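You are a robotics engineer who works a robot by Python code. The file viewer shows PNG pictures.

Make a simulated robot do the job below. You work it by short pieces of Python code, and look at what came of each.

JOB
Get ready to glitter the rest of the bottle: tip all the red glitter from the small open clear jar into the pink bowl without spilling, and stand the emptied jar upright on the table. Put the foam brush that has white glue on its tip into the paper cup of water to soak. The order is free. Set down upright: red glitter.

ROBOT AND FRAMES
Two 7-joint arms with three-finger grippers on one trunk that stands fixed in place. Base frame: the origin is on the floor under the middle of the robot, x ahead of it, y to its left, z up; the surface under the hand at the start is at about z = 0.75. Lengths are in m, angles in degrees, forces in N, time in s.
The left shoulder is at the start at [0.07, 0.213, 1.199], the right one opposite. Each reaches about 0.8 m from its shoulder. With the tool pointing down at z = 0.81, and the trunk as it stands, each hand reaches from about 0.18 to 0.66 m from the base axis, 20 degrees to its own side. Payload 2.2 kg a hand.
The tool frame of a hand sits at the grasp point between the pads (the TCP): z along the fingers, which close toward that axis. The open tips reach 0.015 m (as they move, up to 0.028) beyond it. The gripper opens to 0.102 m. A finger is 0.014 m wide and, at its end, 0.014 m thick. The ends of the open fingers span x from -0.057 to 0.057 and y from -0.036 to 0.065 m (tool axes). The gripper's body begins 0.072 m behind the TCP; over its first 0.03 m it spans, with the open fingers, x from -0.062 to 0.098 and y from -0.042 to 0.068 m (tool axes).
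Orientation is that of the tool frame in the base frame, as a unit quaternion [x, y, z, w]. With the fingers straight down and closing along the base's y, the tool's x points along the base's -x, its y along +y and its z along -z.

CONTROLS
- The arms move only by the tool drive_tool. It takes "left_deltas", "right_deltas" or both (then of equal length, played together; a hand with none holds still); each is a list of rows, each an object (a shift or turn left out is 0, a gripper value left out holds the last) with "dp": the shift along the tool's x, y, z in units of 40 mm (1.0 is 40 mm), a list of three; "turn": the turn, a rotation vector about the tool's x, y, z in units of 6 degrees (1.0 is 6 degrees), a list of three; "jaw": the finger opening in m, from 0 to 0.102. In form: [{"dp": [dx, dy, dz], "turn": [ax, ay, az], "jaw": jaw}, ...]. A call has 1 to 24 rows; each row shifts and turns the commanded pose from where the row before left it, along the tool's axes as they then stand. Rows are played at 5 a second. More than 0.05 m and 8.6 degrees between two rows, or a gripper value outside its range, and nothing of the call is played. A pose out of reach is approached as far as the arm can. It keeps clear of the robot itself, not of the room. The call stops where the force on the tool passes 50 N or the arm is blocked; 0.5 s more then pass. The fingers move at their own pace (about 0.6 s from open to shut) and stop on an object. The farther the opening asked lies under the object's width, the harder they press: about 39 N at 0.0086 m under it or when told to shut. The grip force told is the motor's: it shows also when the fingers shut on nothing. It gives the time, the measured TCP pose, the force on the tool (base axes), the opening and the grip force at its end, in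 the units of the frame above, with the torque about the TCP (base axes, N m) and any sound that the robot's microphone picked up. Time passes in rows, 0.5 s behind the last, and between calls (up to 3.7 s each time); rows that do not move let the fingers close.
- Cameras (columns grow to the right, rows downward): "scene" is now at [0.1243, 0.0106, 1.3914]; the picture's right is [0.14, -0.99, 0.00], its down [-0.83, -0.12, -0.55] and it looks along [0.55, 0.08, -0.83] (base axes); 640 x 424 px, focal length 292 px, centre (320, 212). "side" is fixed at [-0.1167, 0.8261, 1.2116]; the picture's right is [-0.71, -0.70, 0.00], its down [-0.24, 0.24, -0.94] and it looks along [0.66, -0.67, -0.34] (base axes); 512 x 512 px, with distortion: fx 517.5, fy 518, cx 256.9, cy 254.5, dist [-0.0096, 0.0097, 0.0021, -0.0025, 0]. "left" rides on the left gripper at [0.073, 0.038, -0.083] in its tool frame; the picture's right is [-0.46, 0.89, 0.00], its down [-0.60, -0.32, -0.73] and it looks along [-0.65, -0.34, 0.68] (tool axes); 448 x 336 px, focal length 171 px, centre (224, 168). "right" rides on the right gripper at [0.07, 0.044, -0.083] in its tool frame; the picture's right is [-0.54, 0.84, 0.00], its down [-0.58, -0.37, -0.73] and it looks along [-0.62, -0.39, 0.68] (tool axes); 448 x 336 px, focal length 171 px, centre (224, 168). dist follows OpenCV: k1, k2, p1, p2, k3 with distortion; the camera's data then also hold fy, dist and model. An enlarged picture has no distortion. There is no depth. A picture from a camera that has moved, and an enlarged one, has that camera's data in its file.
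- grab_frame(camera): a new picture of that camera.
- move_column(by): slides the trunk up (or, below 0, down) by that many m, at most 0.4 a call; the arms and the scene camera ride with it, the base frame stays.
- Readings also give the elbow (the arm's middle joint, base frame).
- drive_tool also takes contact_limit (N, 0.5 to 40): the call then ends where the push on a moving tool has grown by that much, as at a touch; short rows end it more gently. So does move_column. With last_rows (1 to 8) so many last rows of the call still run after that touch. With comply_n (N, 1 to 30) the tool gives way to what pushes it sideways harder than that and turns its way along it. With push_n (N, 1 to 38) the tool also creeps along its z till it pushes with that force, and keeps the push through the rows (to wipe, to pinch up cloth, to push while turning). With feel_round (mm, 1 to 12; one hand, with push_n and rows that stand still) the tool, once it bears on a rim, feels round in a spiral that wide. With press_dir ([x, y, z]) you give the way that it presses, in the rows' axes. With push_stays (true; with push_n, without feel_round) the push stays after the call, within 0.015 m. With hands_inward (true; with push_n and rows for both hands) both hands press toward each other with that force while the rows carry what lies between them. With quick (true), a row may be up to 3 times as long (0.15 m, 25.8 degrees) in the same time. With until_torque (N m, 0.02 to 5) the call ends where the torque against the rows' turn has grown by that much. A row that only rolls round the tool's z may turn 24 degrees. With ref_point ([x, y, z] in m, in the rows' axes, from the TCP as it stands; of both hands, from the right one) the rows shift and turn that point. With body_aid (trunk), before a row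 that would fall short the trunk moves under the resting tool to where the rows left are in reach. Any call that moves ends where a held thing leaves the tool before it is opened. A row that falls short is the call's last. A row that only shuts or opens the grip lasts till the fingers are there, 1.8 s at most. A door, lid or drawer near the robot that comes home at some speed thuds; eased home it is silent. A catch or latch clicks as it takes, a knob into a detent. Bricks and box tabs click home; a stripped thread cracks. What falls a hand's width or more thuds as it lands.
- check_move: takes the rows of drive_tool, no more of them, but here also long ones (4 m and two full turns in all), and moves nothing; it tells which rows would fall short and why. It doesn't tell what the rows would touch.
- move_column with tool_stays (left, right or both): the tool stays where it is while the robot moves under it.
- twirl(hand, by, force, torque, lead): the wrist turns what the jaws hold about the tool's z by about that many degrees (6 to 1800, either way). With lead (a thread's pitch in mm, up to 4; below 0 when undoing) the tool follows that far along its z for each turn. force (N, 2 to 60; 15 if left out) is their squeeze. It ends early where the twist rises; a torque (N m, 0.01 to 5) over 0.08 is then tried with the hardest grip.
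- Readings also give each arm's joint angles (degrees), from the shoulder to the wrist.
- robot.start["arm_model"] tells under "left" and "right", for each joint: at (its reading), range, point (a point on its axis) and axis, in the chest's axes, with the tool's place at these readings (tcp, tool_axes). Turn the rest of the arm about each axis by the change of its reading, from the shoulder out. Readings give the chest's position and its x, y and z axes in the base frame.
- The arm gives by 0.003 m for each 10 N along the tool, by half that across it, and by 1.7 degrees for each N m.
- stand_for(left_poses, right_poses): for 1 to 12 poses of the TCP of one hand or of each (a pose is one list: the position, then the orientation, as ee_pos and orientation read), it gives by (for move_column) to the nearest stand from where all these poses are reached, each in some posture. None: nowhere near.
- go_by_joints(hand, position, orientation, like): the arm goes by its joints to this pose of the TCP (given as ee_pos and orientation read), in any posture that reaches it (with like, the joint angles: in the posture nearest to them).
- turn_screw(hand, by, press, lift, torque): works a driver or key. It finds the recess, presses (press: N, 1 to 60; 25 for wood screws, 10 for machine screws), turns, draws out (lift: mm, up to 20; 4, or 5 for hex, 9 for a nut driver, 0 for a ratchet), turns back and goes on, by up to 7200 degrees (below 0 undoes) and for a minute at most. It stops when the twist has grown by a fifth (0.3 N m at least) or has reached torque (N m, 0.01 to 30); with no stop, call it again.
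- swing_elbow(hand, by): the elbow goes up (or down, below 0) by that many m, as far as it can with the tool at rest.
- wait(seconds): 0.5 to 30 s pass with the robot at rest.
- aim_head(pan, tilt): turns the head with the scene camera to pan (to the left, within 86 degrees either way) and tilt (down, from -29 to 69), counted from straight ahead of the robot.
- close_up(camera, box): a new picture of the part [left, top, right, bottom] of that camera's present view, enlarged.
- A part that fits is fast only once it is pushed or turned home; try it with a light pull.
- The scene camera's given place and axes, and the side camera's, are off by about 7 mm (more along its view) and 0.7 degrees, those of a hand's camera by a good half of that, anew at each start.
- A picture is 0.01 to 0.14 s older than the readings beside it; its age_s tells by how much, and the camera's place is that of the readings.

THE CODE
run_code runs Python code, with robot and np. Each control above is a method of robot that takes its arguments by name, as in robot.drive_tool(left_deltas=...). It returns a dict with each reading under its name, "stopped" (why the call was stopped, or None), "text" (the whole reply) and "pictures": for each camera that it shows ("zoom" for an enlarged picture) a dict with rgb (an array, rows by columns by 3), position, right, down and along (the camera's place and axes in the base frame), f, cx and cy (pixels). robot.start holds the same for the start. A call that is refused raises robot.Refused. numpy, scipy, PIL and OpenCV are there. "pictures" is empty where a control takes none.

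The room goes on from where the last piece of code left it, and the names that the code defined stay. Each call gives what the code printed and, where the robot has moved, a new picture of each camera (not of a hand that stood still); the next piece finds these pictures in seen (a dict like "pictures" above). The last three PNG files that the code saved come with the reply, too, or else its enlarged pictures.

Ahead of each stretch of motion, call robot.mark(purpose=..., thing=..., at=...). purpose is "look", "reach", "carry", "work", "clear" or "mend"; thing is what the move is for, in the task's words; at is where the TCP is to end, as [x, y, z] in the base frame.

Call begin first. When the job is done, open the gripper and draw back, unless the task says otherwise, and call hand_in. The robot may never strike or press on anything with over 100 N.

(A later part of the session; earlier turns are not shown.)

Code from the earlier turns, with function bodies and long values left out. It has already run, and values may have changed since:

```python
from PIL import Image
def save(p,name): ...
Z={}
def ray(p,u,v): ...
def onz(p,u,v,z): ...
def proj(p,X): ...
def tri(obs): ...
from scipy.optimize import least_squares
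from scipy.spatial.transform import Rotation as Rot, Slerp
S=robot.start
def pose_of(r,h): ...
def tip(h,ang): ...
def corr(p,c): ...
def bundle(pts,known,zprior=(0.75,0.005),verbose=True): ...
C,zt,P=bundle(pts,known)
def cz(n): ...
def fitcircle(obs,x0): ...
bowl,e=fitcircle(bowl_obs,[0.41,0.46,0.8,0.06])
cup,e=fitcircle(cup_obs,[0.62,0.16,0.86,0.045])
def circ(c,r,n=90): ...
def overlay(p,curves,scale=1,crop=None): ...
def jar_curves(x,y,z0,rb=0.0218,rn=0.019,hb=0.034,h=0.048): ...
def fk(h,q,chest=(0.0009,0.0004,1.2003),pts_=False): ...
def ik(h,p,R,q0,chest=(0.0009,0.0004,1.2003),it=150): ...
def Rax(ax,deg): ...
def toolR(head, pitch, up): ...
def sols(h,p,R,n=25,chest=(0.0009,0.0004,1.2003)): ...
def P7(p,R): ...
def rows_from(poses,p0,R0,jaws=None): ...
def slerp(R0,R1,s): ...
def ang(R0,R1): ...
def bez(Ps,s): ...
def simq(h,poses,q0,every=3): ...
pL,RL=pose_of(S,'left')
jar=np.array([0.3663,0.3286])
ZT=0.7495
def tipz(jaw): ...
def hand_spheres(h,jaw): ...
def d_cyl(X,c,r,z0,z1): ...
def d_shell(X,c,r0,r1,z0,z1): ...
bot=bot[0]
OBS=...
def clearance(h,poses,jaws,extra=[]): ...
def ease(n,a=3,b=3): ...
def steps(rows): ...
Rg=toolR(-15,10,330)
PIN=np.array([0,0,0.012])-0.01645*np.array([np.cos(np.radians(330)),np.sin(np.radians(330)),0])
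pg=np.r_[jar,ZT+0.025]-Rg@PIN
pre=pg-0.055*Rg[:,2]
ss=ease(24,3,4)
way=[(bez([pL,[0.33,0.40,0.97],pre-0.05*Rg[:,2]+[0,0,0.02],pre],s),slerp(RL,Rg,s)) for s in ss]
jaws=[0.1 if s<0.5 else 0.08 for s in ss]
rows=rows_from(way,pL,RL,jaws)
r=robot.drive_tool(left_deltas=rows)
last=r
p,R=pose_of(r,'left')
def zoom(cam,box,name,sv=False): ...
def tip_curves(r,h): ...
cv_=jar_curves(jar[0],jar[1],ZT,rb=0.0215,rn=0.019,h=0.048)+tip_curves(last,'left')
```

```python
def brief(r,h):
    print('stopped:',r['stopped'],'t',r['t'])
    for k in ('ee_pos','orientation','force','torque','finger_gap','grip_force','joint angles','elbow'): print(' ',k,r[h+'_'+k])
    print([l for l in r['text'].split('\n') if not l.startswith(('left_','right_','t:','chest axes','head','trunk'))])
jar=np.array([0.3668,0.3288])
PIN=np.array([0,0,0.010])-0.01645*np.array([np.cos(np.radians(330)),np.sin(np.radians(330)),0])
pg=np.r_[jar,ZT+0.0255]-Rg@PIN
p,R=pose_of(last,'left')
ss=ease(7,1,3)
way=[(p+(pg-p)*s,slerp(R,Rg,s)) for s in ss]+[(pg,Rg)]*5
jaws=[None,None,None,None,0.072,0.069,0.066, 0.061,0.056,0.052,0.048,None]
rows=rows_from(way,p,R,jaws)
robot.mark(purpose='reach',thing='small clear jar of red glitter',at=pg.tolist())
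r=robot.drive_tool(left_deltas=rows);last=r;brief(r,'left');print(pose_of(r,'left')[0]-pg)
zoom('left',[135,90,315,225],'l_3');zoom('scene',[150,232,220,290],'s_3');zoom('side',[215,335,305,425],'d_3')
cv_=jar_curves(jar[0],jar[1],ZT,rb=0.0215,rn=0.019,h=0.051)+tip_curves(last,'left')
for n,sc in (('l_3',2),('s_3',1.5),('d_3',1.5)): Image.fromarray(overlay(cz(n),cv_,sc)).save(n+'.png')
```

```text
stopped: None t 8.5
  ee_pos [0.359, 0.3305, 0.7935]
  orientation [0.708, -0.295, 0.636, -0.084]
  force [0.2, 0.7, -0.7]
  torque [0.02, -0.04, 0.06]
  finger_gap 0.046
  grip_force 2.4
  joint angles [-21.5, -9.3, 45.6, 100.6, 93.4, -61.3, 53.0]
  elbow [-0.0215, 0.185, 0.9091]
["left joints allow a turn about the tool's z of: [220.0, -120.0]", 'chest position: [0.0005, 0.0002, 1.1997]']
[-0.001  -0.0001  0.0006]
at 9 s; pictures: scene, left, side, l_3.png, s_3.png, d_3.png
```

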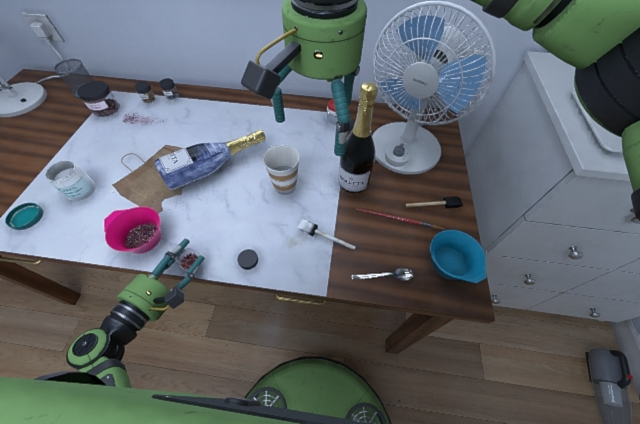

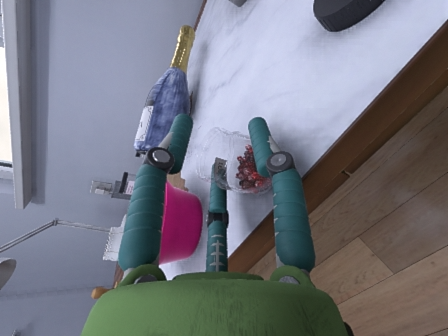

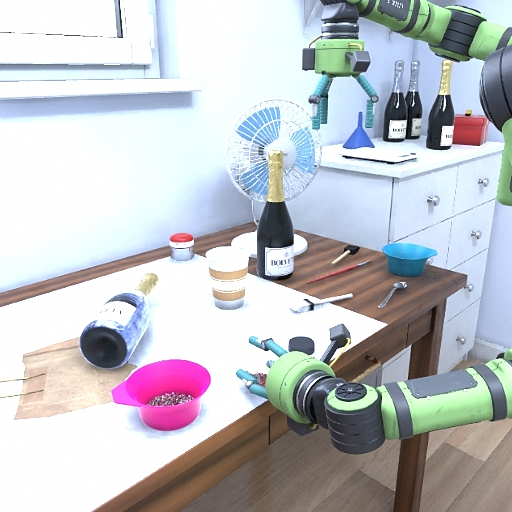

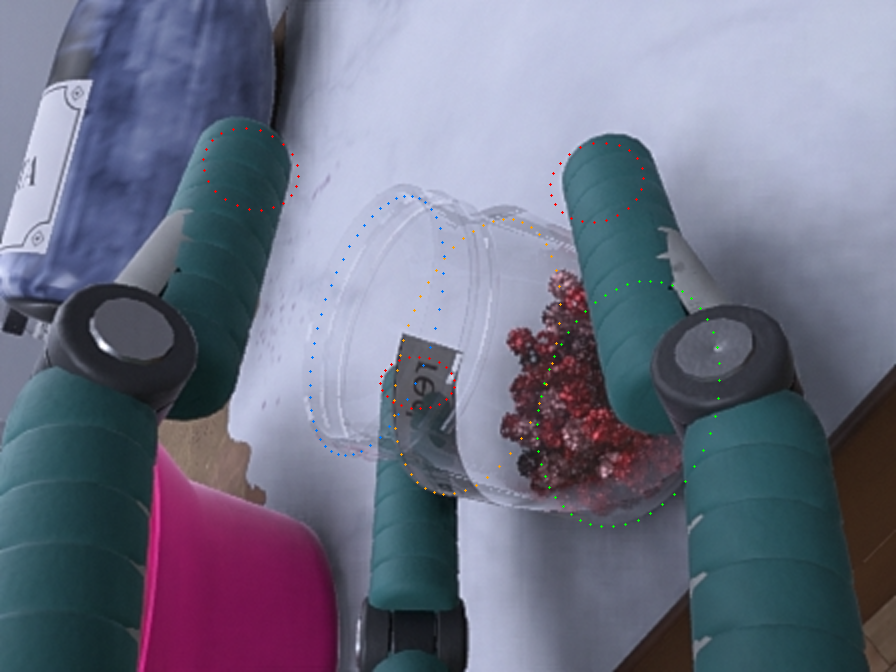

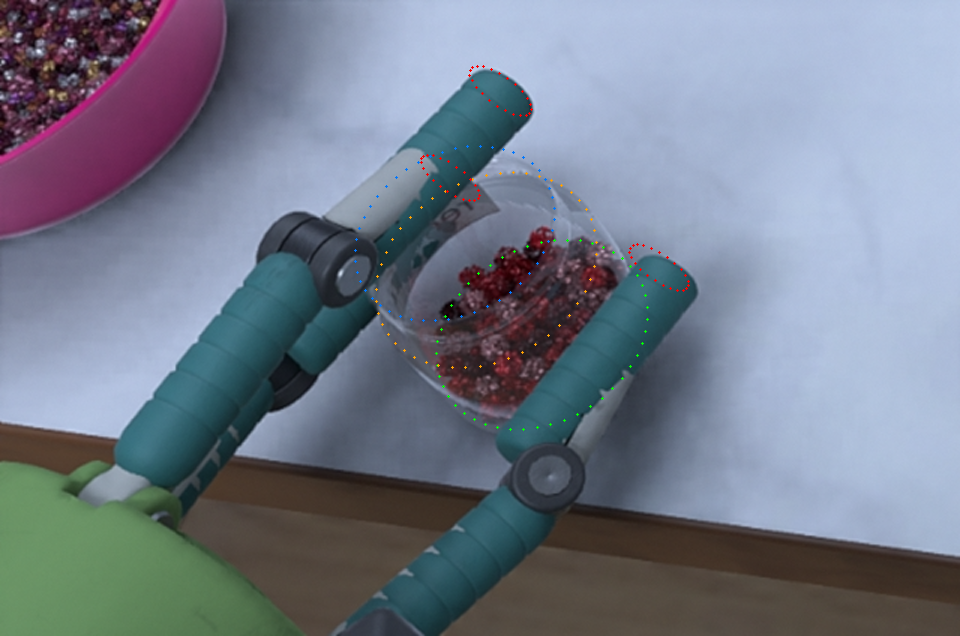

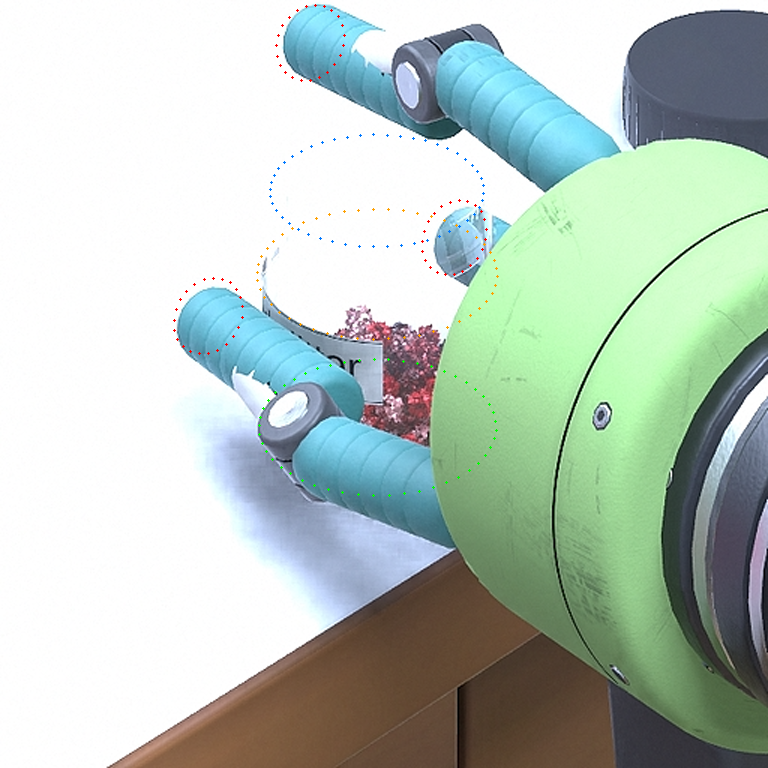

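```python
r=robot.drive_tool(left_deltas=[{'jaw':0.043},{}]);last=r;brief(r,'left')
zoom('left',[160,105,300,210],'l_4');zoom('scene',[155,236,220,286],'s_4');zoom('side',[215,335,305,425],'d_4')
cv_=jar_curves(jar[0],jar[1],ZT,rb=0.0215,rn=0.019,h=0.051)+tip_curves(last,'left')
for n,sc in (('l_4',2),('s_4',1.5),('d_4',1.5)): Image.fromarray(overlay(cz(n),cv_,sc)).save(n+'.png')
```

```text
stopped: None t 9.3
  ee_pos [0.359, 0.3305, 0.7935]
  orientation [0.708, -0.295, 0.636, -0.084]
  force [-0.8, 0.5, 0.1]
  torque [-0.01, 0.02, 0.0]
  finger_gap 0.0449
  grip_force 19.2
  joint angles [-21.5, -9.3, 45.6, 100.6, 93.4, -61.3, 53.0]
  elbow [-0.0215, 0.185, 0.9091]
["left joints allow a turn about the tool's z of: [220.0, -120.0]", 'chest position: [0.0005, 0.0002, 1.1997]']
at 9 s; pictures: scene, side, l_4.png, s_4.png, d_4.png
```

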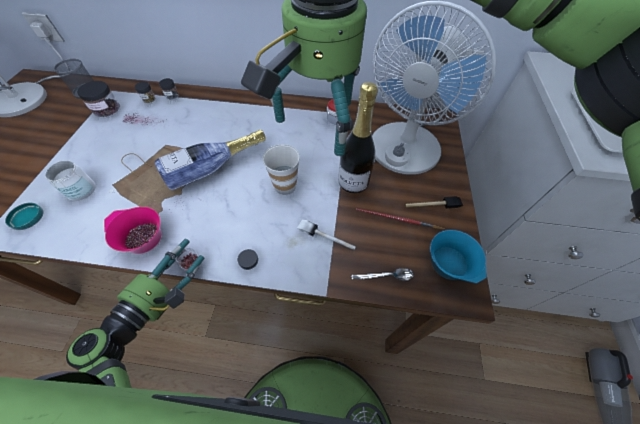

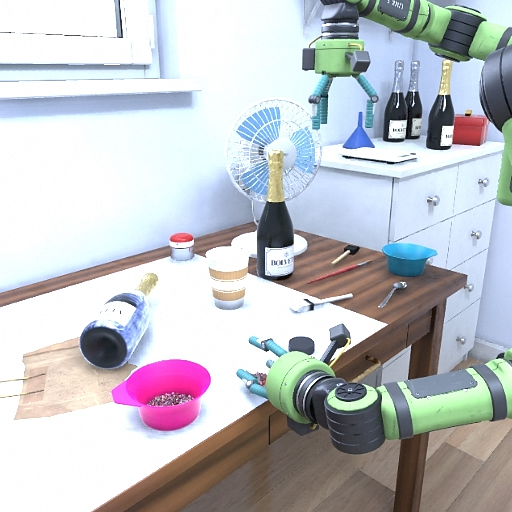

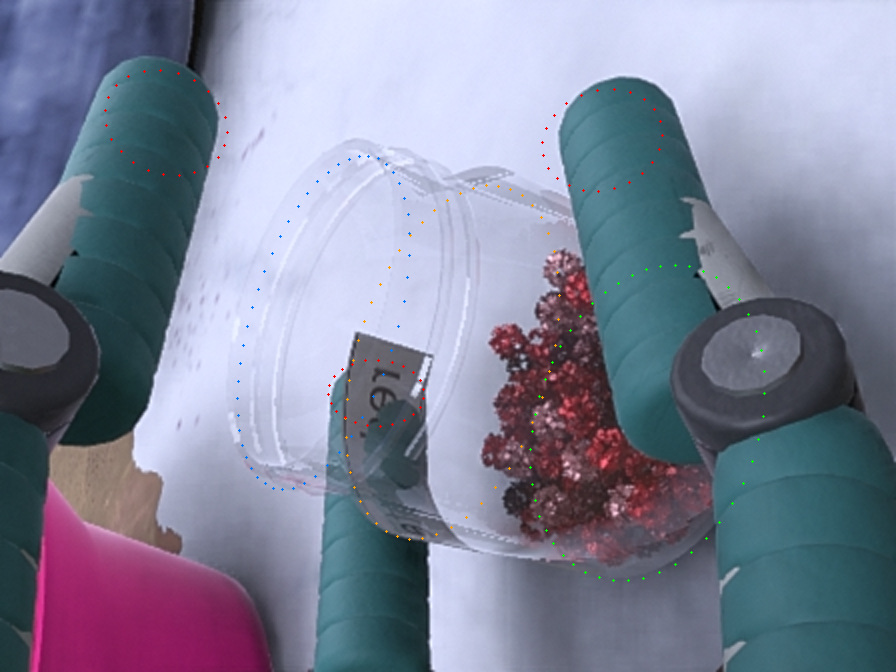

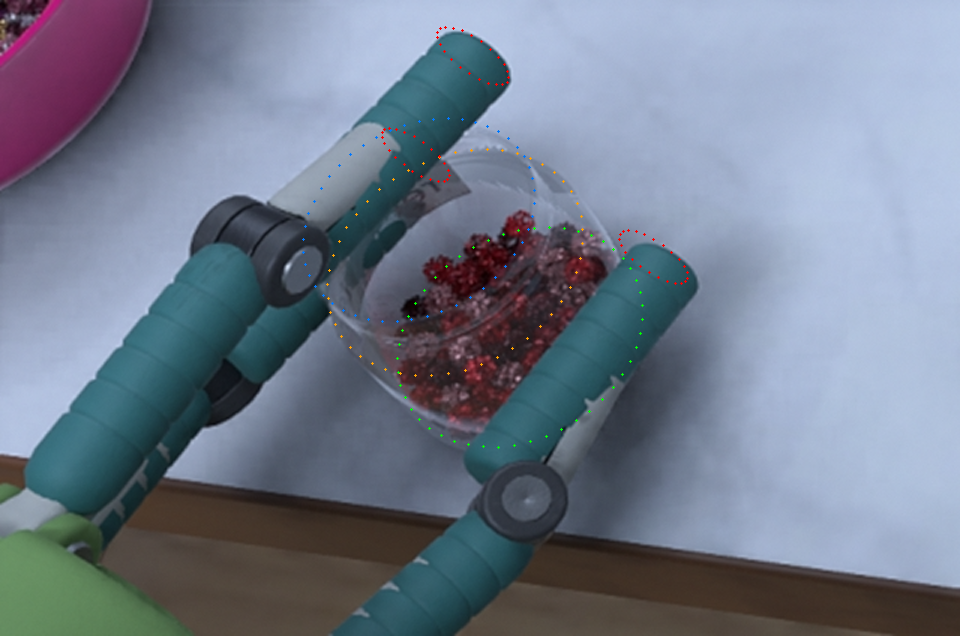

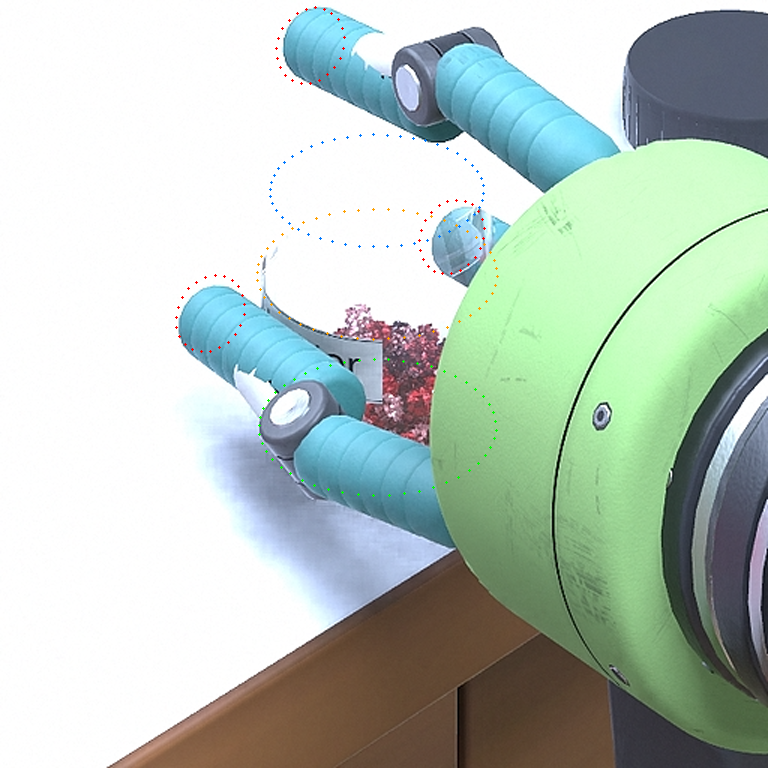

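```python
pG,RG=pose_of(last,'left')
def circ3(c,a,r,n=60):
    a=a/np.linalg.norm(a);e1=np.cross(a,[0.3,0.9,0.1]);e1/=np.linalg.norm(e1);e2=np.cross(a,e1);t=np.linspace(0,2*np.pi,n,endpoint=False)
    return c+r*(np.outer(np.cos(t),e1)+np.outer(np.sin(t),e2))
# features of the jar seen before the grasp (left + scene) and after it (left + scene)
feat=[((603,347),(756,114),(357,332),None),((676,379),(786,146),(433,354),(472,192)),
((745,366),(752,226),(506,342),(438,270)),((793,287),(836,177),(563,264),(519,224)),((738,467),None,(499,452),None)]
X0=[];ob=[]
for a,b_,c,d in feat:
    if b_ is None: continue
    X,e=tri([(cz('l_2'),a[0]/3,a[1]/3),(cz('s_2'),b_[0]/2,b_[1]/2)]);print(X,e)
    ob.append((X,'l_4',c[0]/2,c[1]/2))
    if d: ob.append((X,'s_4',d[0]/1.5,d[1]/1.5))
def on_cyl(p,u,v,c,rad):
    o,d=ray(p,u,v);A=d[:2]@d[:2];B=2*d[:2]@(o[:2]-c);Cc=(o[:2]-c)@(o[:2]-c)-rad**2
    return o+d*(-B-np.sqrt(B*B-4*A*Cc))/(2*A)
for a,c in (((318,488),(382,339)),((318,568),(382,404))):
    ob.append((on_cyl(cz('d_2'),a[0]/2,a[1]/2,jar,0.0217),'d_4',c[0]/1.5,c[1]/1.5))
c0=np.r_[jar,ZT+0.028]
def res(x):
    Rr=Rot.from_rotvec(x[3:]).as_matrix()
    return np.concatenate([proj(cz(n),Rr@(X-c0)+c0+x[:3])-[u,v] for X,n,u,v in ob])
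s=least_squares(res,np.zeros(6),loss='soft_l1');print(s.x[:3],np.degrees(s.x[3:]),s.fun.round(1))
aW=Rot.from_rotvec(s.x[3:]).as_matrix()[:,2];cW=c0+s.x[:3]
aT=RG.T@aW;baseT=RG.T@(cW-0.028*aW-pG);mouthT=baseT+0.051*aT
uT=np.array([np.cos(np.radians(330)),np.sin(np.radians(330)),0]);vT=np.cross([0,0,1],uT)
print('axis u,v,z',aT@uT,aT@vT,aT[2],'mouth',mouthT@uT,mouthT@vT,mouthT[2],'base',baseT@uT,baseT@vT,baseT[2])
```

```text
[0.3835 0.3388 0.7853] [0.0002, 0.0002]
[0.3838 0.3386 0.7724] [0.0004, 0.0004]
[0.366  0.3321 0.7757] [0.0038, 0.0038]
[0.3786 0.3232 0.7693] [0.0052, 0.0052]
[ 0.0029 -0.0016 -0.0011] [-0.3255 -0.2994  3.634 ] [  0.1  -0.1   0.9  -0.1  -0.1  -4.3  -9.9  18.1  21.2   0.6 -21.2  10.7
  23.    0.4   0.2   0.6   0.2  -0.9]
axis u,v,z 0.9830350788404222 -0.006380376943434744 -0.18330664079422931 mouth 0.007712815847860667 0.0003329824856955408 0.009811541515710025 base -0.042421973173000865 0.0006583817098107141 0.01916018019621572
at 9 s; pictures: none, as the robot has not moved
```

```python
aT=np.cos(np.radians(11))*uT-np.sin(np.radians(11))*np.array([0,0,1.]);mouthT=0.009*uT+np.array([0,0,0.008]);baseT=mouthT-0.051*aT
lipT=mouthT+0.017*vT
jar_sph=[(q,0.002,'jarm') for q in circ3(mouthT,aT,0.018,16)]+[(q,0.002,'jarb') for q in circ3(baseT+0.002*aT,aT,0.02,16)]+[(q,0.002,'jars') for q in circ3(baseT+0.036*aT,aT,0.02,16)]
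def pour_pose(phi):
    pitch=np.interp(phi,[0,50,120,140,170],[10,9,2,-1,-7])
    head=np.interp(phi,[0,50,100],[-15,-2,0])
    R=toolR(head,pitch,330)@Rax([0,0,1],phi)
    z=np.interp(phi,[50,70,90,120,140,170],[0.856,0.854,0.851,0.848,0.853,0.863])
    ly=np.interp(phi,[50,110,170],[0.474,0.476,0.466])
    lip=np.array([0.407,ly,0]);p=lip-R@lipT;p[2]=z
    return p,R
for phi in range(50,171,10):
    p,R=pour_pose(phi);print(phi,p,'lip',p+R@lipT,'tilt',round(np.degrees(np.arccos((R@aT)[2]))),end=' ');
    keep=OBS;OBS={k:keep[k] for k in ('table','bowl')};clearance('left',[(p,R)],0.048,jar_sph);OBS=keep
p1,R1=pour_pose(50)
ss=ease(16,3,4)
way=[(bez([pG,pG+[0,0,0.10],[p1[0]-0.02,p1[1]-0.11,0.875],p1],s),slerp(RG,R1,np.clip((s-0.15)/0.85,0,1)**1.6)) for s in ss]
rows=rows_from(way,pG,RG);print(steps(rows));clearance('left',way,0.048,jar_sph)
print(robot.check_move(left_deltas=rows_from(way+[pour_pose(a) for a in (70,90,110,130,150,170)],pG,RG))['text'])
q=simq('left',way+[pour_pose(a) for a in range(60,171,10)],last['left_joint angles'],4)
```

```text
50 [0.4009 0.492  0.856 ] lip [0.407  0.474  0.8476] tilt 49 {'table': (0.0616, 0, 'k90'), 'bowl': (0.0122, 0, 'k90')}
60 [0.401  0.4908 0.855 ] lip [0.407  0.4743 0.8438] tilt 59 {'table': (0.0576, 0, 'cam'), 'bowl': (0.0094, 0, 'k90')}
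70 [0.4009 0.4891 0.854 ] lip [0.407  0.4747 0.8402] tilt 69 {'table': (0.043, 0, 'cam'), 'bowl': (0.0076, 0, 'k90')}
80 [0.4008 0.4869 0.8525] lip [0.407  0.475  0.8366] tilt 79 {'table': (0.03, 0, 'cam'), 'bowl': (0.0066, 0, 'k90')}
90 [0.4006 0.4844 0.851 ] lip [0.407  0.4753 0.8334] tilt 89 {'table': (0.0194, 0, 'cam'), 'bowl': (0.0069, 0, 'k90')}
100 [0.4003 0.4816 0.85  ] lip [0.407  0.4757 0.8312] tilt 99 {'table': (0.012, 0, 'cam'), 'bowl': (0.0089, 0, 'k90')}
110 [0.4    0.4786 0.849 ] lip [0.407  0.476  0.8296] tilt 109 {'table': (0.0071, 0, 'cam'), 'bowl': (0.012, 0, 'k90')}
120 [0.3997 0.4736 0.848 ] lip [0.407  0.4743 0.8285] tilt 119 {'table': (0.0042, 0, 'cam'), 'bowl': (0.016, 0, 'k90')}
130 [0.3992 0.4686 0.8505] lip [0.407  0.4727 0.8316] tilt 129 {'table': (0.0027, 0, 'cam'), 'bowl': (0.0162, 0, 'k330')}
140 [0.3987 0.4638 0.853 ] lip [0.407  0.471  0.8353] tilt 139 {'table': (0.0028, 0, 'cam'), 'bowl': (0.0139, 0, 'k330')}
150 [0.3982 0.4591 0.8563] lip [0.407  0.4693 0.8405] tilt 149 {'table': (0.005, 0, 'cam'), 'bowl': (0.0129, 0, 'p330')}
160 [0.3978 0.4548 0.8597] lip [0.407  0.4677 0.8461] tilt 159 {'table': (0.0108, 0, 'cam'), 'bowl': (0.0121, 0, 'p330')}
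170 [0.3976 0.4508 0.863 ] lip [0.407  0.466  0.8522] tilt 169 {'table': (0.0201, 0, 'cam'), 'bowl': (0.0125, 0, 'p330')}
(np.float64(0.0217), np.float64(6.32))
{'table': (0.006, 0, 'jarb'), 'bowl': (0.0122, 15, 'k90'), 'jar': (-0.0067, 2, 'jarb'), 'cup': (0.238, 2, 'f330'), 'bottle': (0.3882, 0, 'f90')}
every row is in reach
   3 [0.361 0.337 0.84 ] [-24.  -9.  46. 111.  90. -61.  63.] 0.0 [[-0.03, 0.19, 0.92], [0.16, 0.39, 0.88]]
   7 [0.373 0.373 0.87 ] [-22.  -4.  48. 114.  87. -59.  60.] 0.0 [[-0.02, 0.21, 0.91], [0.17, 0.42, 0.91]]
   11 [0.391 0.444 0.865] [-17.   3.  51. 104.  88. -56.  37.] 0.0 [[0.0, 0.25, 0.91], [0.18, 0.46, 0.9]]
   15 [0.401 0.492 0.856] [-12.   7.  54.  94.  91. -55.  19.] 0.0001 [[0.02, 0.27, 0.91], [0.19, 0.5, 0.89]]
   19 [0.401 0.484 0.851] [-10.   3.  56.  92.  95. -56. -28.] 0.0 [[0.03, 0.25, 0.9], [0.19, 0.49, 0.87]]
   23 [0.399 0.469 0.85 ] [ -8.  -1.  58.  91.  98. -58. -74.] 0.0 [[0.04, 0.23, 0.9], [0.19, 0.47, 0.85]]
   27 [0.398 0.451 0.863] [  -5.   -6.   62.   91.  103.  -64. -121.] 0.0 [[0.06, 0.21, 0.9], [0.19, 0.45, 0.84]]
at 9 s; pictures: scene, side
```

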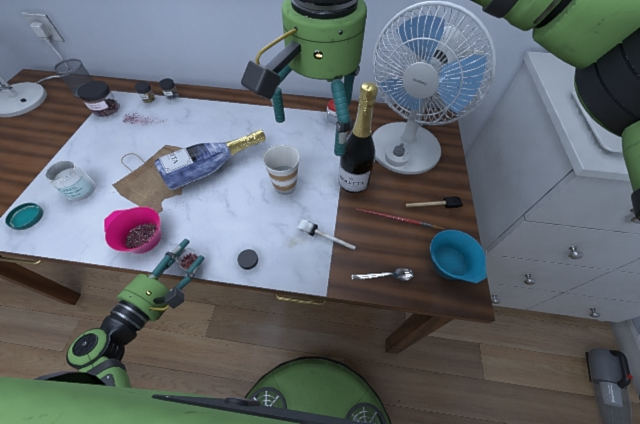

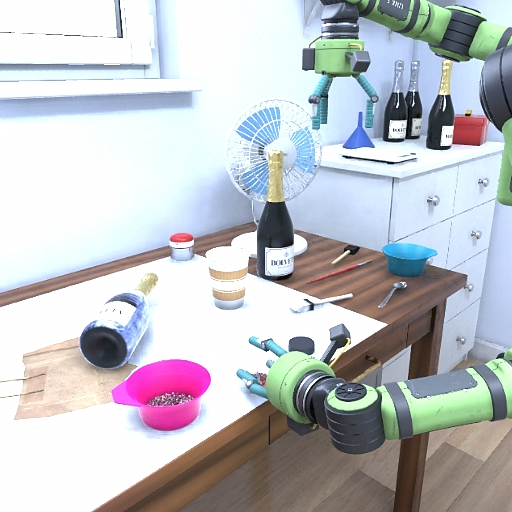

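```python
def pour_pose(phi):
    pitch=np.interp(phi,[0,50,120,140,170],[10,9,5,2,-6])
    head=np.interp(phi,[0,40,100],[-15,-2,0])
    R=toolR(head,pitch,330)@Rax([0,0,1],phi)
    z=np.interp(phi,[40,70,90,120,140,170],[0.859,0.857,0.854,0.851,0.855,0.863])
    ly=np.interp(phi,[40,110,170],[0.471,0.475,0.466])
    lip=np.array([0.406,ly,0]);p=lip-R@lipT;p[2]=z
    return p,R
keep=OBS;OBS={k:keep[k] for k in ('table','bowl')}
clearance('left',[pour_pose(a) for a in range(40,171,5)],0.048,jar_sph)
p1,R1=pour_pose(40)
ss=ease(16,3,4)
way=[(bez([pG,pG+[0,0,0.10],[p1[0]-0.02,p1[1]-0.11,0.875],p1],s),slerp(RG,R1,np.clip((s-0.15)/0.85,0,1)**1.6)) for s in ss]
clearance('left',way,0.048,jar_sph);OBS=keep
robot.mark(purpose='carry',thing='jar of red glitter, to the pink bowl',at=p1.tolist())
r=robot.drive_tool(left_deltas=rows_from(way,pG,RG));last=r;brief(r,'left');print(pose_of(r,'left')[0]-p1)
def held_curves(r):
    p,R=pose_of(r,'left')
    return [circ3(baseT+0.002*aT,aT,0.0215,40)@R.T+p,circ3(baseT+0.036*aT,aT,0.0215,40)@R.T+p,circ3(mouthT,aT,0.019,40)@R.T+p]
zoom('left',[160,105,300,210],'l_5');zoom('scene',[60,180,190,280],'s_5');zoom('side',[100,290,290,480],'d_5')
cv_=held_curves(last)+[circ(bowl[:3],bowl[3])]
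for n,sc in (('l_5',2),('s_5',1.5),('d_5',2)): Image.fromarray(overlay(cz(n),cv_,sc)).save(n+'.png')
```

```text
{'table': (0.0102, 19, 'cam'), 'bowl': (0.0101, 8, 'k90')}
{'table': (0.006, 0, 'jarb'), 'bowl': (0.0173, 15, 'k90')}
stopped: None t 13.0
  ee_pos [0.3996, 0.4907, 0.8578]
  orientation [0.619, -0.446, 0.536, -0.361]
  force [0.1, -0.8, -1.0]
  torque [-0.02, 0.01, 0.01]
  finger_gap 0.0449
  grip_force 19.6
  joint angles [-13.2, 7.3, 53.2, 95.1, 91.2, -54.3, 30.7]
  elbow [0.0181, 0.2734, 0.9051]
["left joints allow a turn about the tool's z of: [200.0, -140.0]", 'chest position: [0.0006, 0.0004, 1.1997]']
[ 0.0002  0.0007 -0.0012]
at 13 s; pictures: scene, left, side, l_5.png, s_5.png, d_5.png
```

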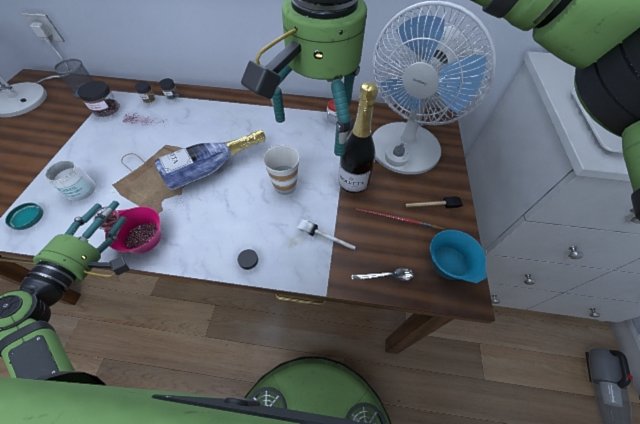

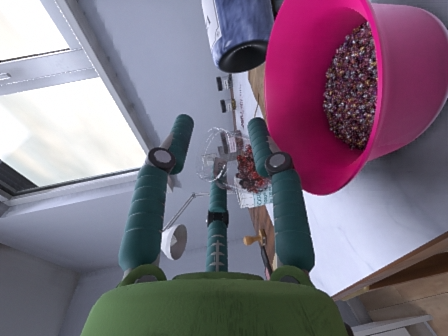

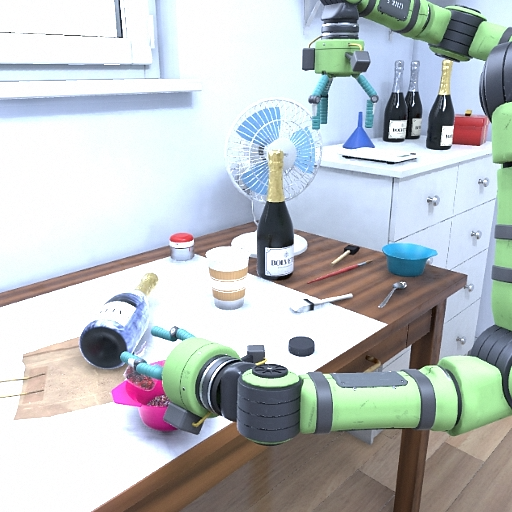

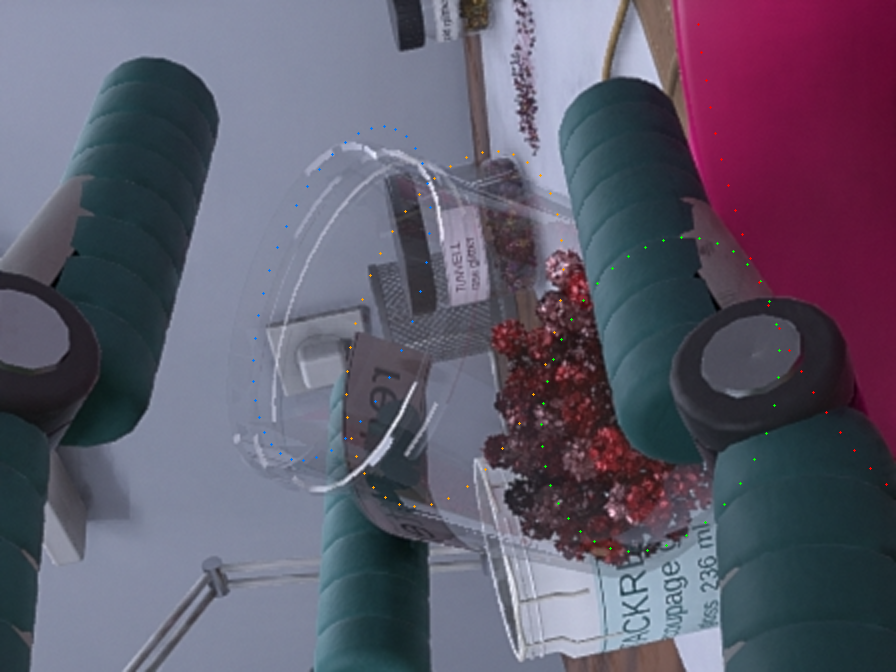

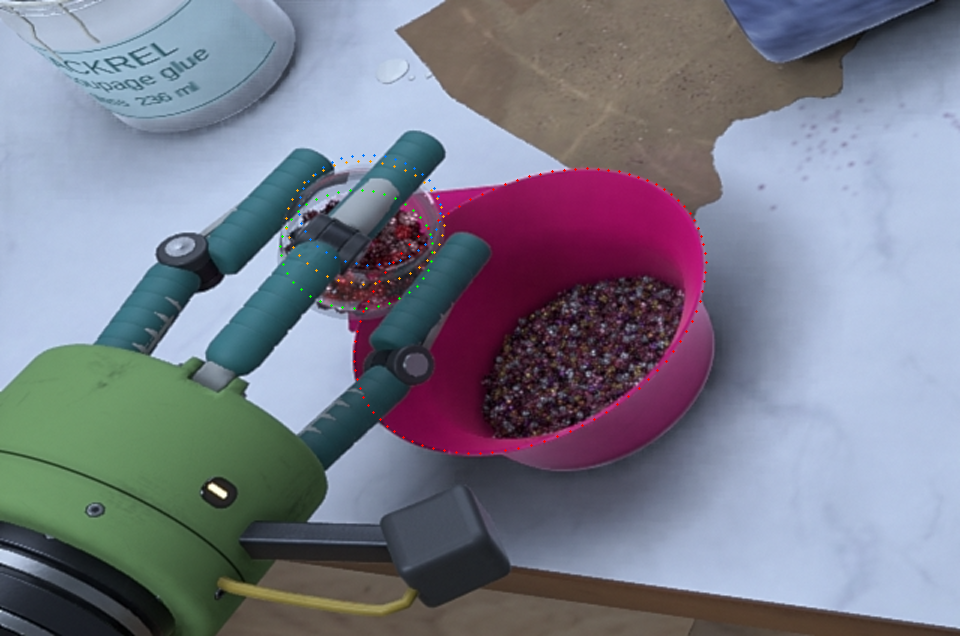

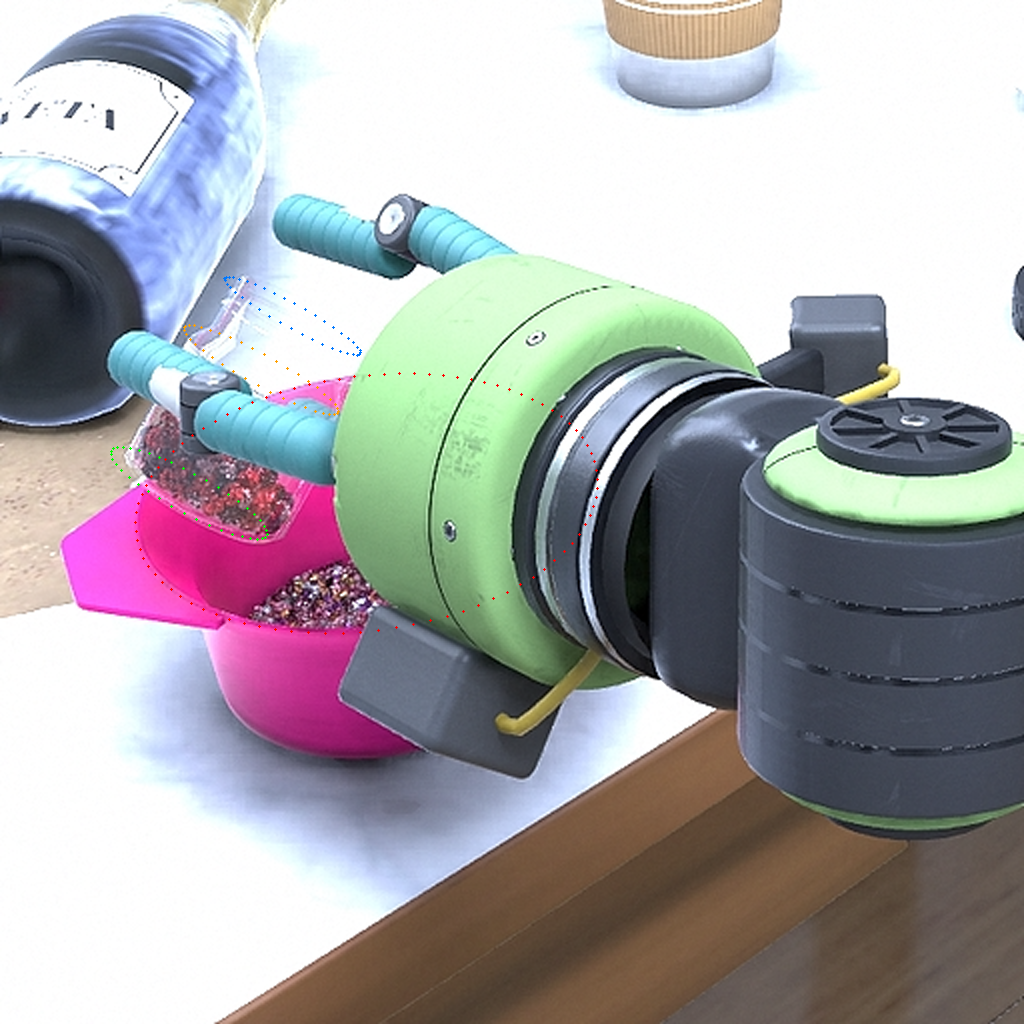

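```python
mouthT=0.009*uT+np.array([0,0,0.006]);baseT=mouthT-0.051*aT
p,R=pose_of(last,'left')
way=[pour_pose(a) for a in np.linspace(40,112,25)[1:]]
robot.mark(purpose='work',thing='tip the red glitter into the pink bowl',at=pour_pose(165)[0].tolist())
r=robot.drive_tool(left_deltas=rows_from(way,p,R));last=r;brief(r,'left');print(pose_of(r,'left')[0]-way[-1][0])
zoom('left',[140,70,340,220],'l_6',True);zoom('scene',[80,190,190,270],'s_6',True);zoom('side',[100,310,250,460],'d_6',True)
```

```text
stopped: None t 18.3
  ee_pos [0.3986, 0.476, 0.8512]
  orientation [-0.238, 0.698, -0.221, 0.639]
  force [0.6, 0.4, 0.4]
  torque [-0.02, -0.01, -0.04]
  finger_gap 0.0449
  grip_force 19.4
  joint angles [-11.0, 2.2, 54.9, 94.2, 94.5, -54.7, -49.1]
  elbow [0.0328, 0.2492, 0.9025]
["left joints allow a turn about the tool's z of: [120.0, -220.0]", 'chest position: [0.0005, 0.0004, 1.1997]']
[-0.0013 -0.0007 -0.0006]
at 19 s; pictures: scene, left, side, l_6.png, s_6.png, d_6.png
```

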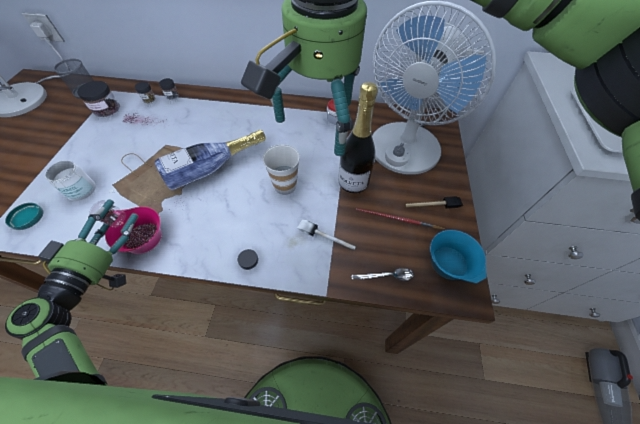

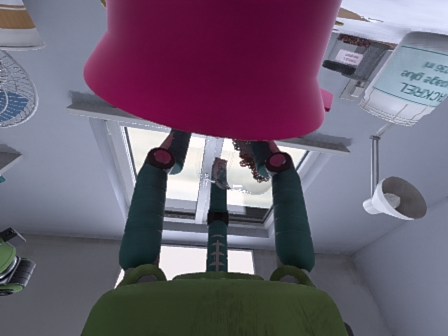

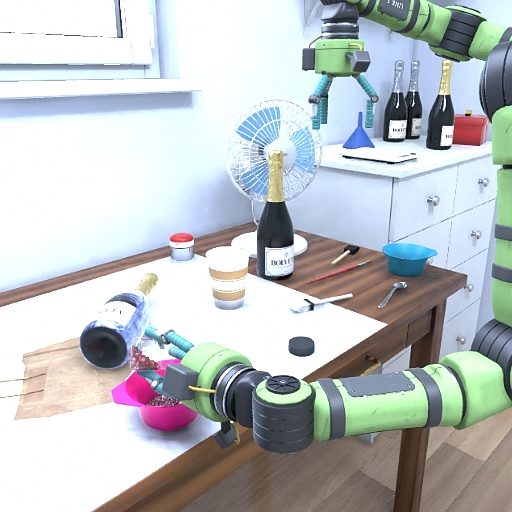

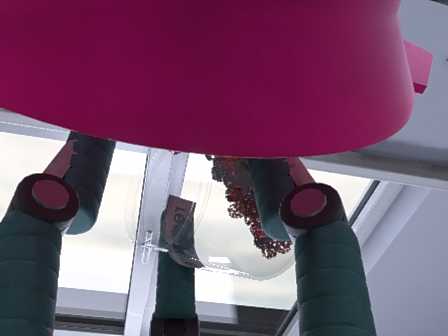

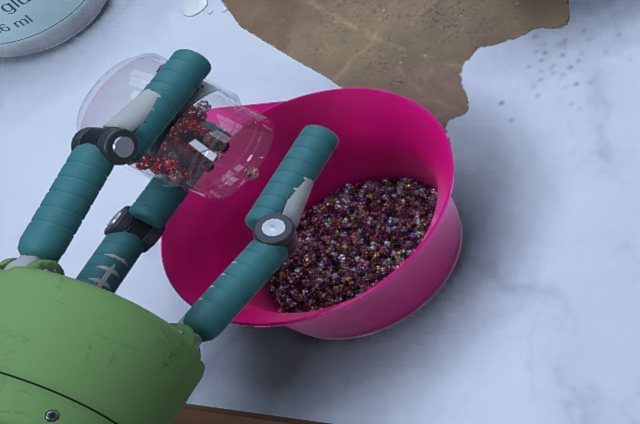

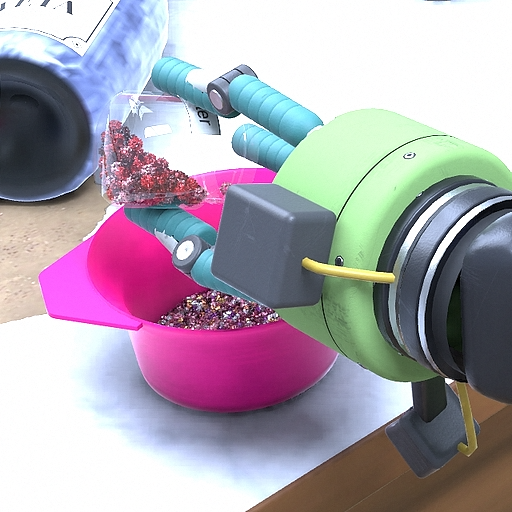

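```python
p,R=pose_of(last,'left')
way=[pour_pose(a) for a in np.linspace(112,148,25)[1:]]
r=robot.drive_tool(left_deltas=rows_from(way,p,R));last=r;brief(r,'left');print(pose_of(r,'left')[0]-way[-1][0])
zoom('left',[140,70,340,220],'l_6',True);zoom('scene',[80,190,190,270],'s_6',True);zoom('side',[100,310,250,460],'d_6',True)
```

```text
stopped: None t 24.5
  ee_pos [0.3989, 0.4609, 0.858]
  orientation [-0.015, 0.707, -0.011, 0.707]
  force [0.6, -0.2, -1.0]
  torque [-0.02, -0.02, 0.02]
  finger_gap 0.0449
  grip_force 19.5
  joint angles [-9.2, -2.1, 56.8, 94.4, 98.2, -56.7, -90.8]
  elbow [0.038, 0.2252, 0.8983]
["left joints allow a turn about the tool's z of: [80.0, -300.0]", 'chest position: [0.0005, 0.0002, 1.1997]']
[0.0009 0.0012 0.0009]
at 25 s; pictures: scene, left, side, l_6.png, s_6.png, d_6.png
```

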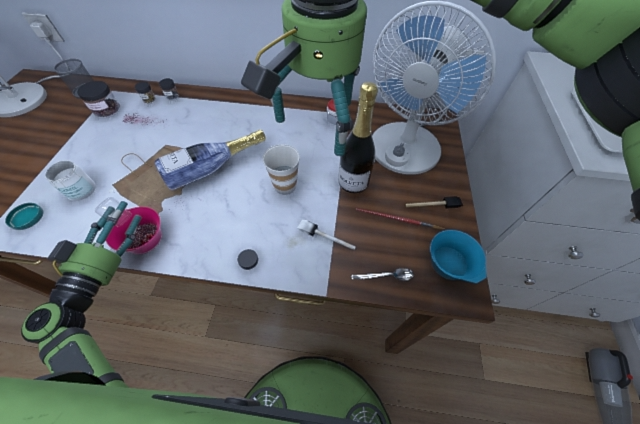

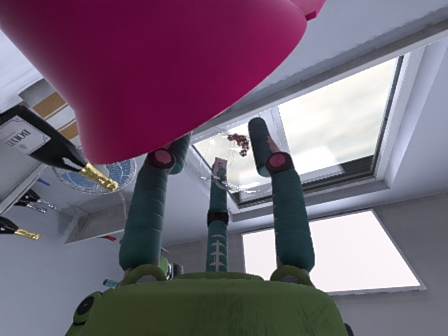

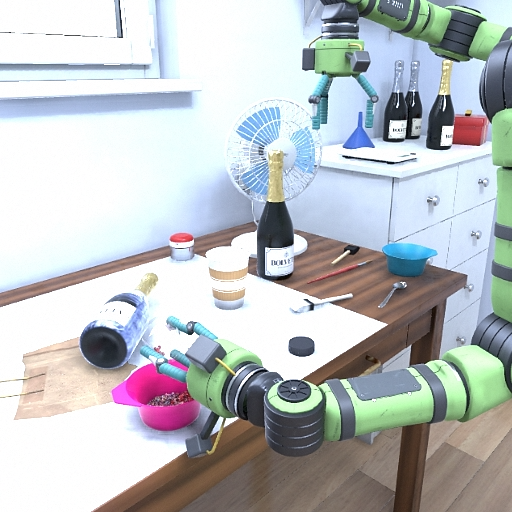

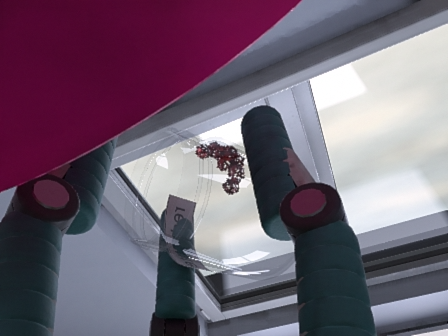

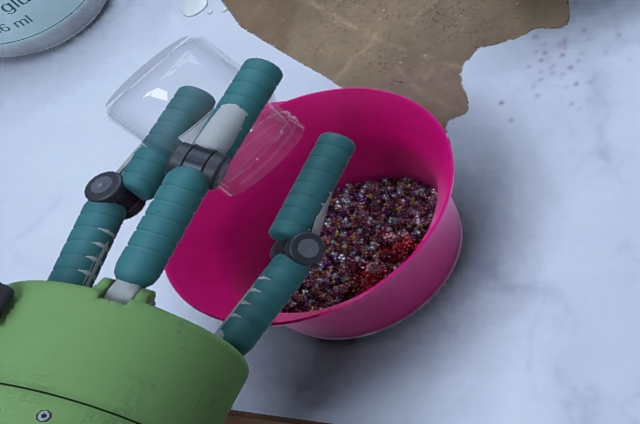

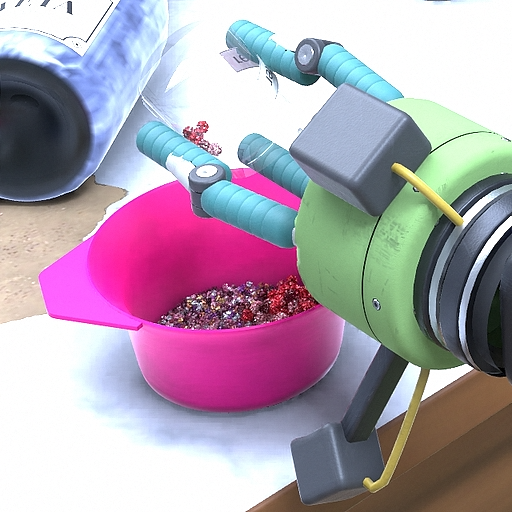

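```python
def pour_pose2(phi):
    pitch=np.interp(phi,[0,50,120,140,170,200],[10,9,5,2,-6,-9])
    head=np.interp(phi,[0,40,100],[-15,-2,0])
    R=toolR(head,pitch,330)@Rax([0,0,1],phi)
    z=np.interp(phi,[148,170,200],[0.858,0.863,0.865])
    p=np.array([np.interp(phi,[148,175],[0.399,0.403]),np.interp(phi,[148,175],[0.461,0.462]),z])
    return p,R
p,R=pose_of(last,'left')
way=[pour_pose2(a) for a in np.linspace(148,174,11)[1:]]
clearance('left',way,0.048,jar_sph)
r=robot.drive_tool(left_deltas=rows_from(way,p,R));last=r;brief(r,'left');print(pose_of(r,'left')[0]-way[-1][0])
zoom('left',[150,95,300,210],'l_6',True);zoom('scene',[80,190,190,270],'s_6',True);zoom('side',[100,300,250,450],'d_6',True)
```

```text
{'table': (0.0108, 0, 'cam'), 'bowl': (0.0133, 9, 'p330'), 'jar': (0.0838, 8, 'body'), 'cup': (0.2918, 9, 'f210'), 'bottle': (0.4715, 9, 'f210')}
stopped: None t 27.4
  ee_pos [0.4034, 0.4617, 0.862]
  orientation [0.139, 0.651, 0.155, 0.73]
  force [0.5, -0.3, -0.5]
  torque [-0.01, -0.02, 0.01]
  finger_gap 0.0449
  grip_force 19.4
  joint angles [-4.9, -3.0, 60.4, 89.2, 103.4, -62.0, -124.3]
  elbow [0.0573, 0.2212, 0.8975]
["left joints allow a turn about the tool's z of: [50.0, -330.0]", 'chest position: [0.0006, 0.0002, 1.1997]']
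[ 0.0005 -0.0003 -0.0013]
at 27 s; pictures: scene, left, side, l_6.png, s_6.png, d_6.png
```

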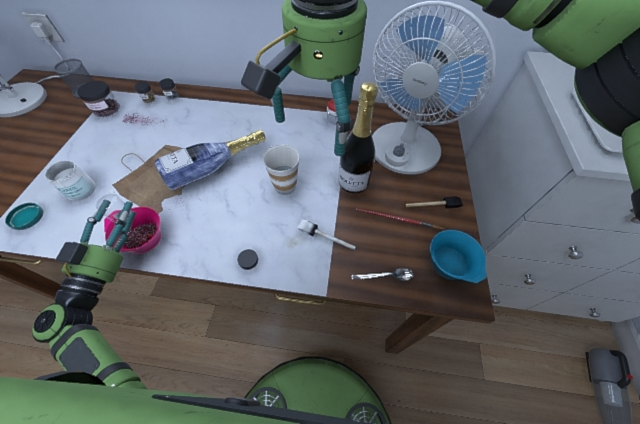

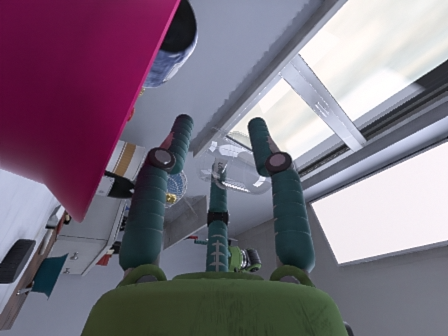

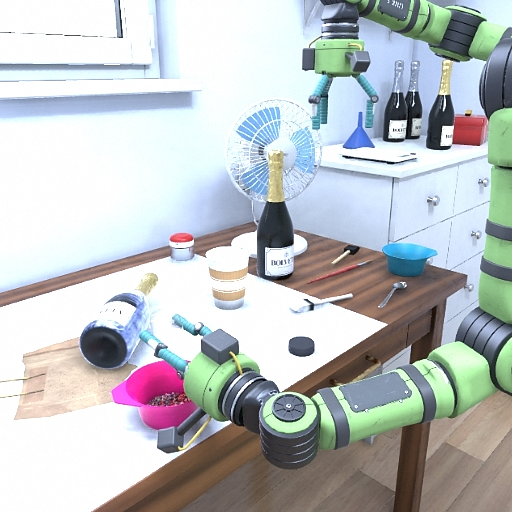

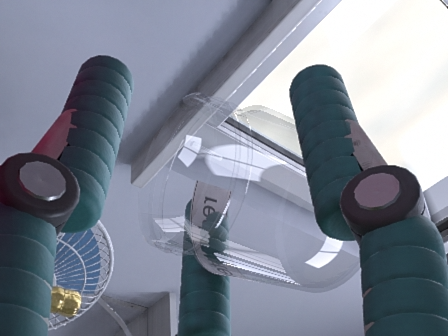

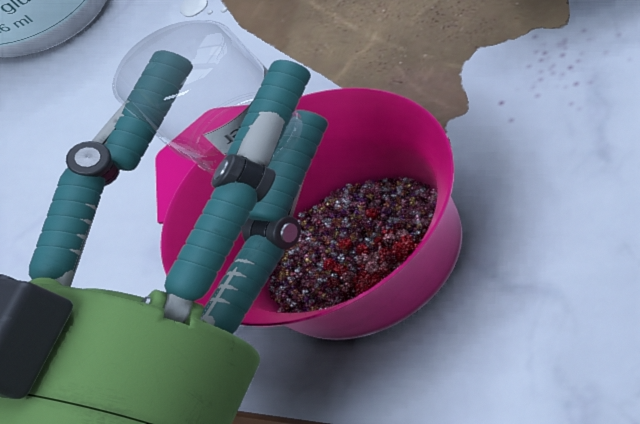

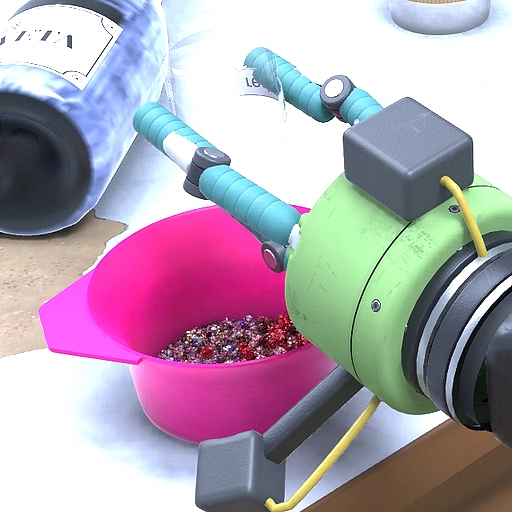

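```python
zoom('left',[130,105,240,188],'l_7',True);zoom('scene',[85,192,155,242],'s_7',True);zoom('side',[130,305,215,390],'d_7',True)
p,R=pose_of(last,'left')
pS=pG+np.array([0.012,-0.003,0])
pA=pS+[0,0,0.008]
ss=ease(34,3,5);way=[]
for s in ss:
    k=np.clip(s/0.8,0,1);k=k if k<0.85 else 0.85+(k-0.85)-(k-0.85)**2/0.3;k/=0.925
    phi=174*(1-k)
    Rr=toolR(np.interp(k,[0.3,1],[0,-15]),np.interp(k,[0,0.4,1],[-6.4,7,10]),330)@Rax([0,0,1],phi)
    way.append((bez([p,p+[0,0,0.03],p+[0,0.02,0.03],[0.385,0.40,0.89],pA+[0,0,0.08],pA],s),Rr))
rows=rows_from(way,p,R);print(steps(rows));clearance('left',way,0.048,jar_sph)
print(robot.check_move(left_deltas=rows_from(way[1::2],p,R))['text'])
```

```text
(np.float64(0.0101), np.float64(7.98))
{'table': (0.0081, 33, 'jarb'), 'bowl': (0.0137, 0, 'p330'), 'jar': (-0.0181, 30, 'jarb'), 'cup': (0.227, 30, 'f330'), 'bottle': (0.3778, 32, 'f90')}
every row is in reach
at 27 s; pictures: scene, side, l_7.png, s_7.png, d_7.png
```

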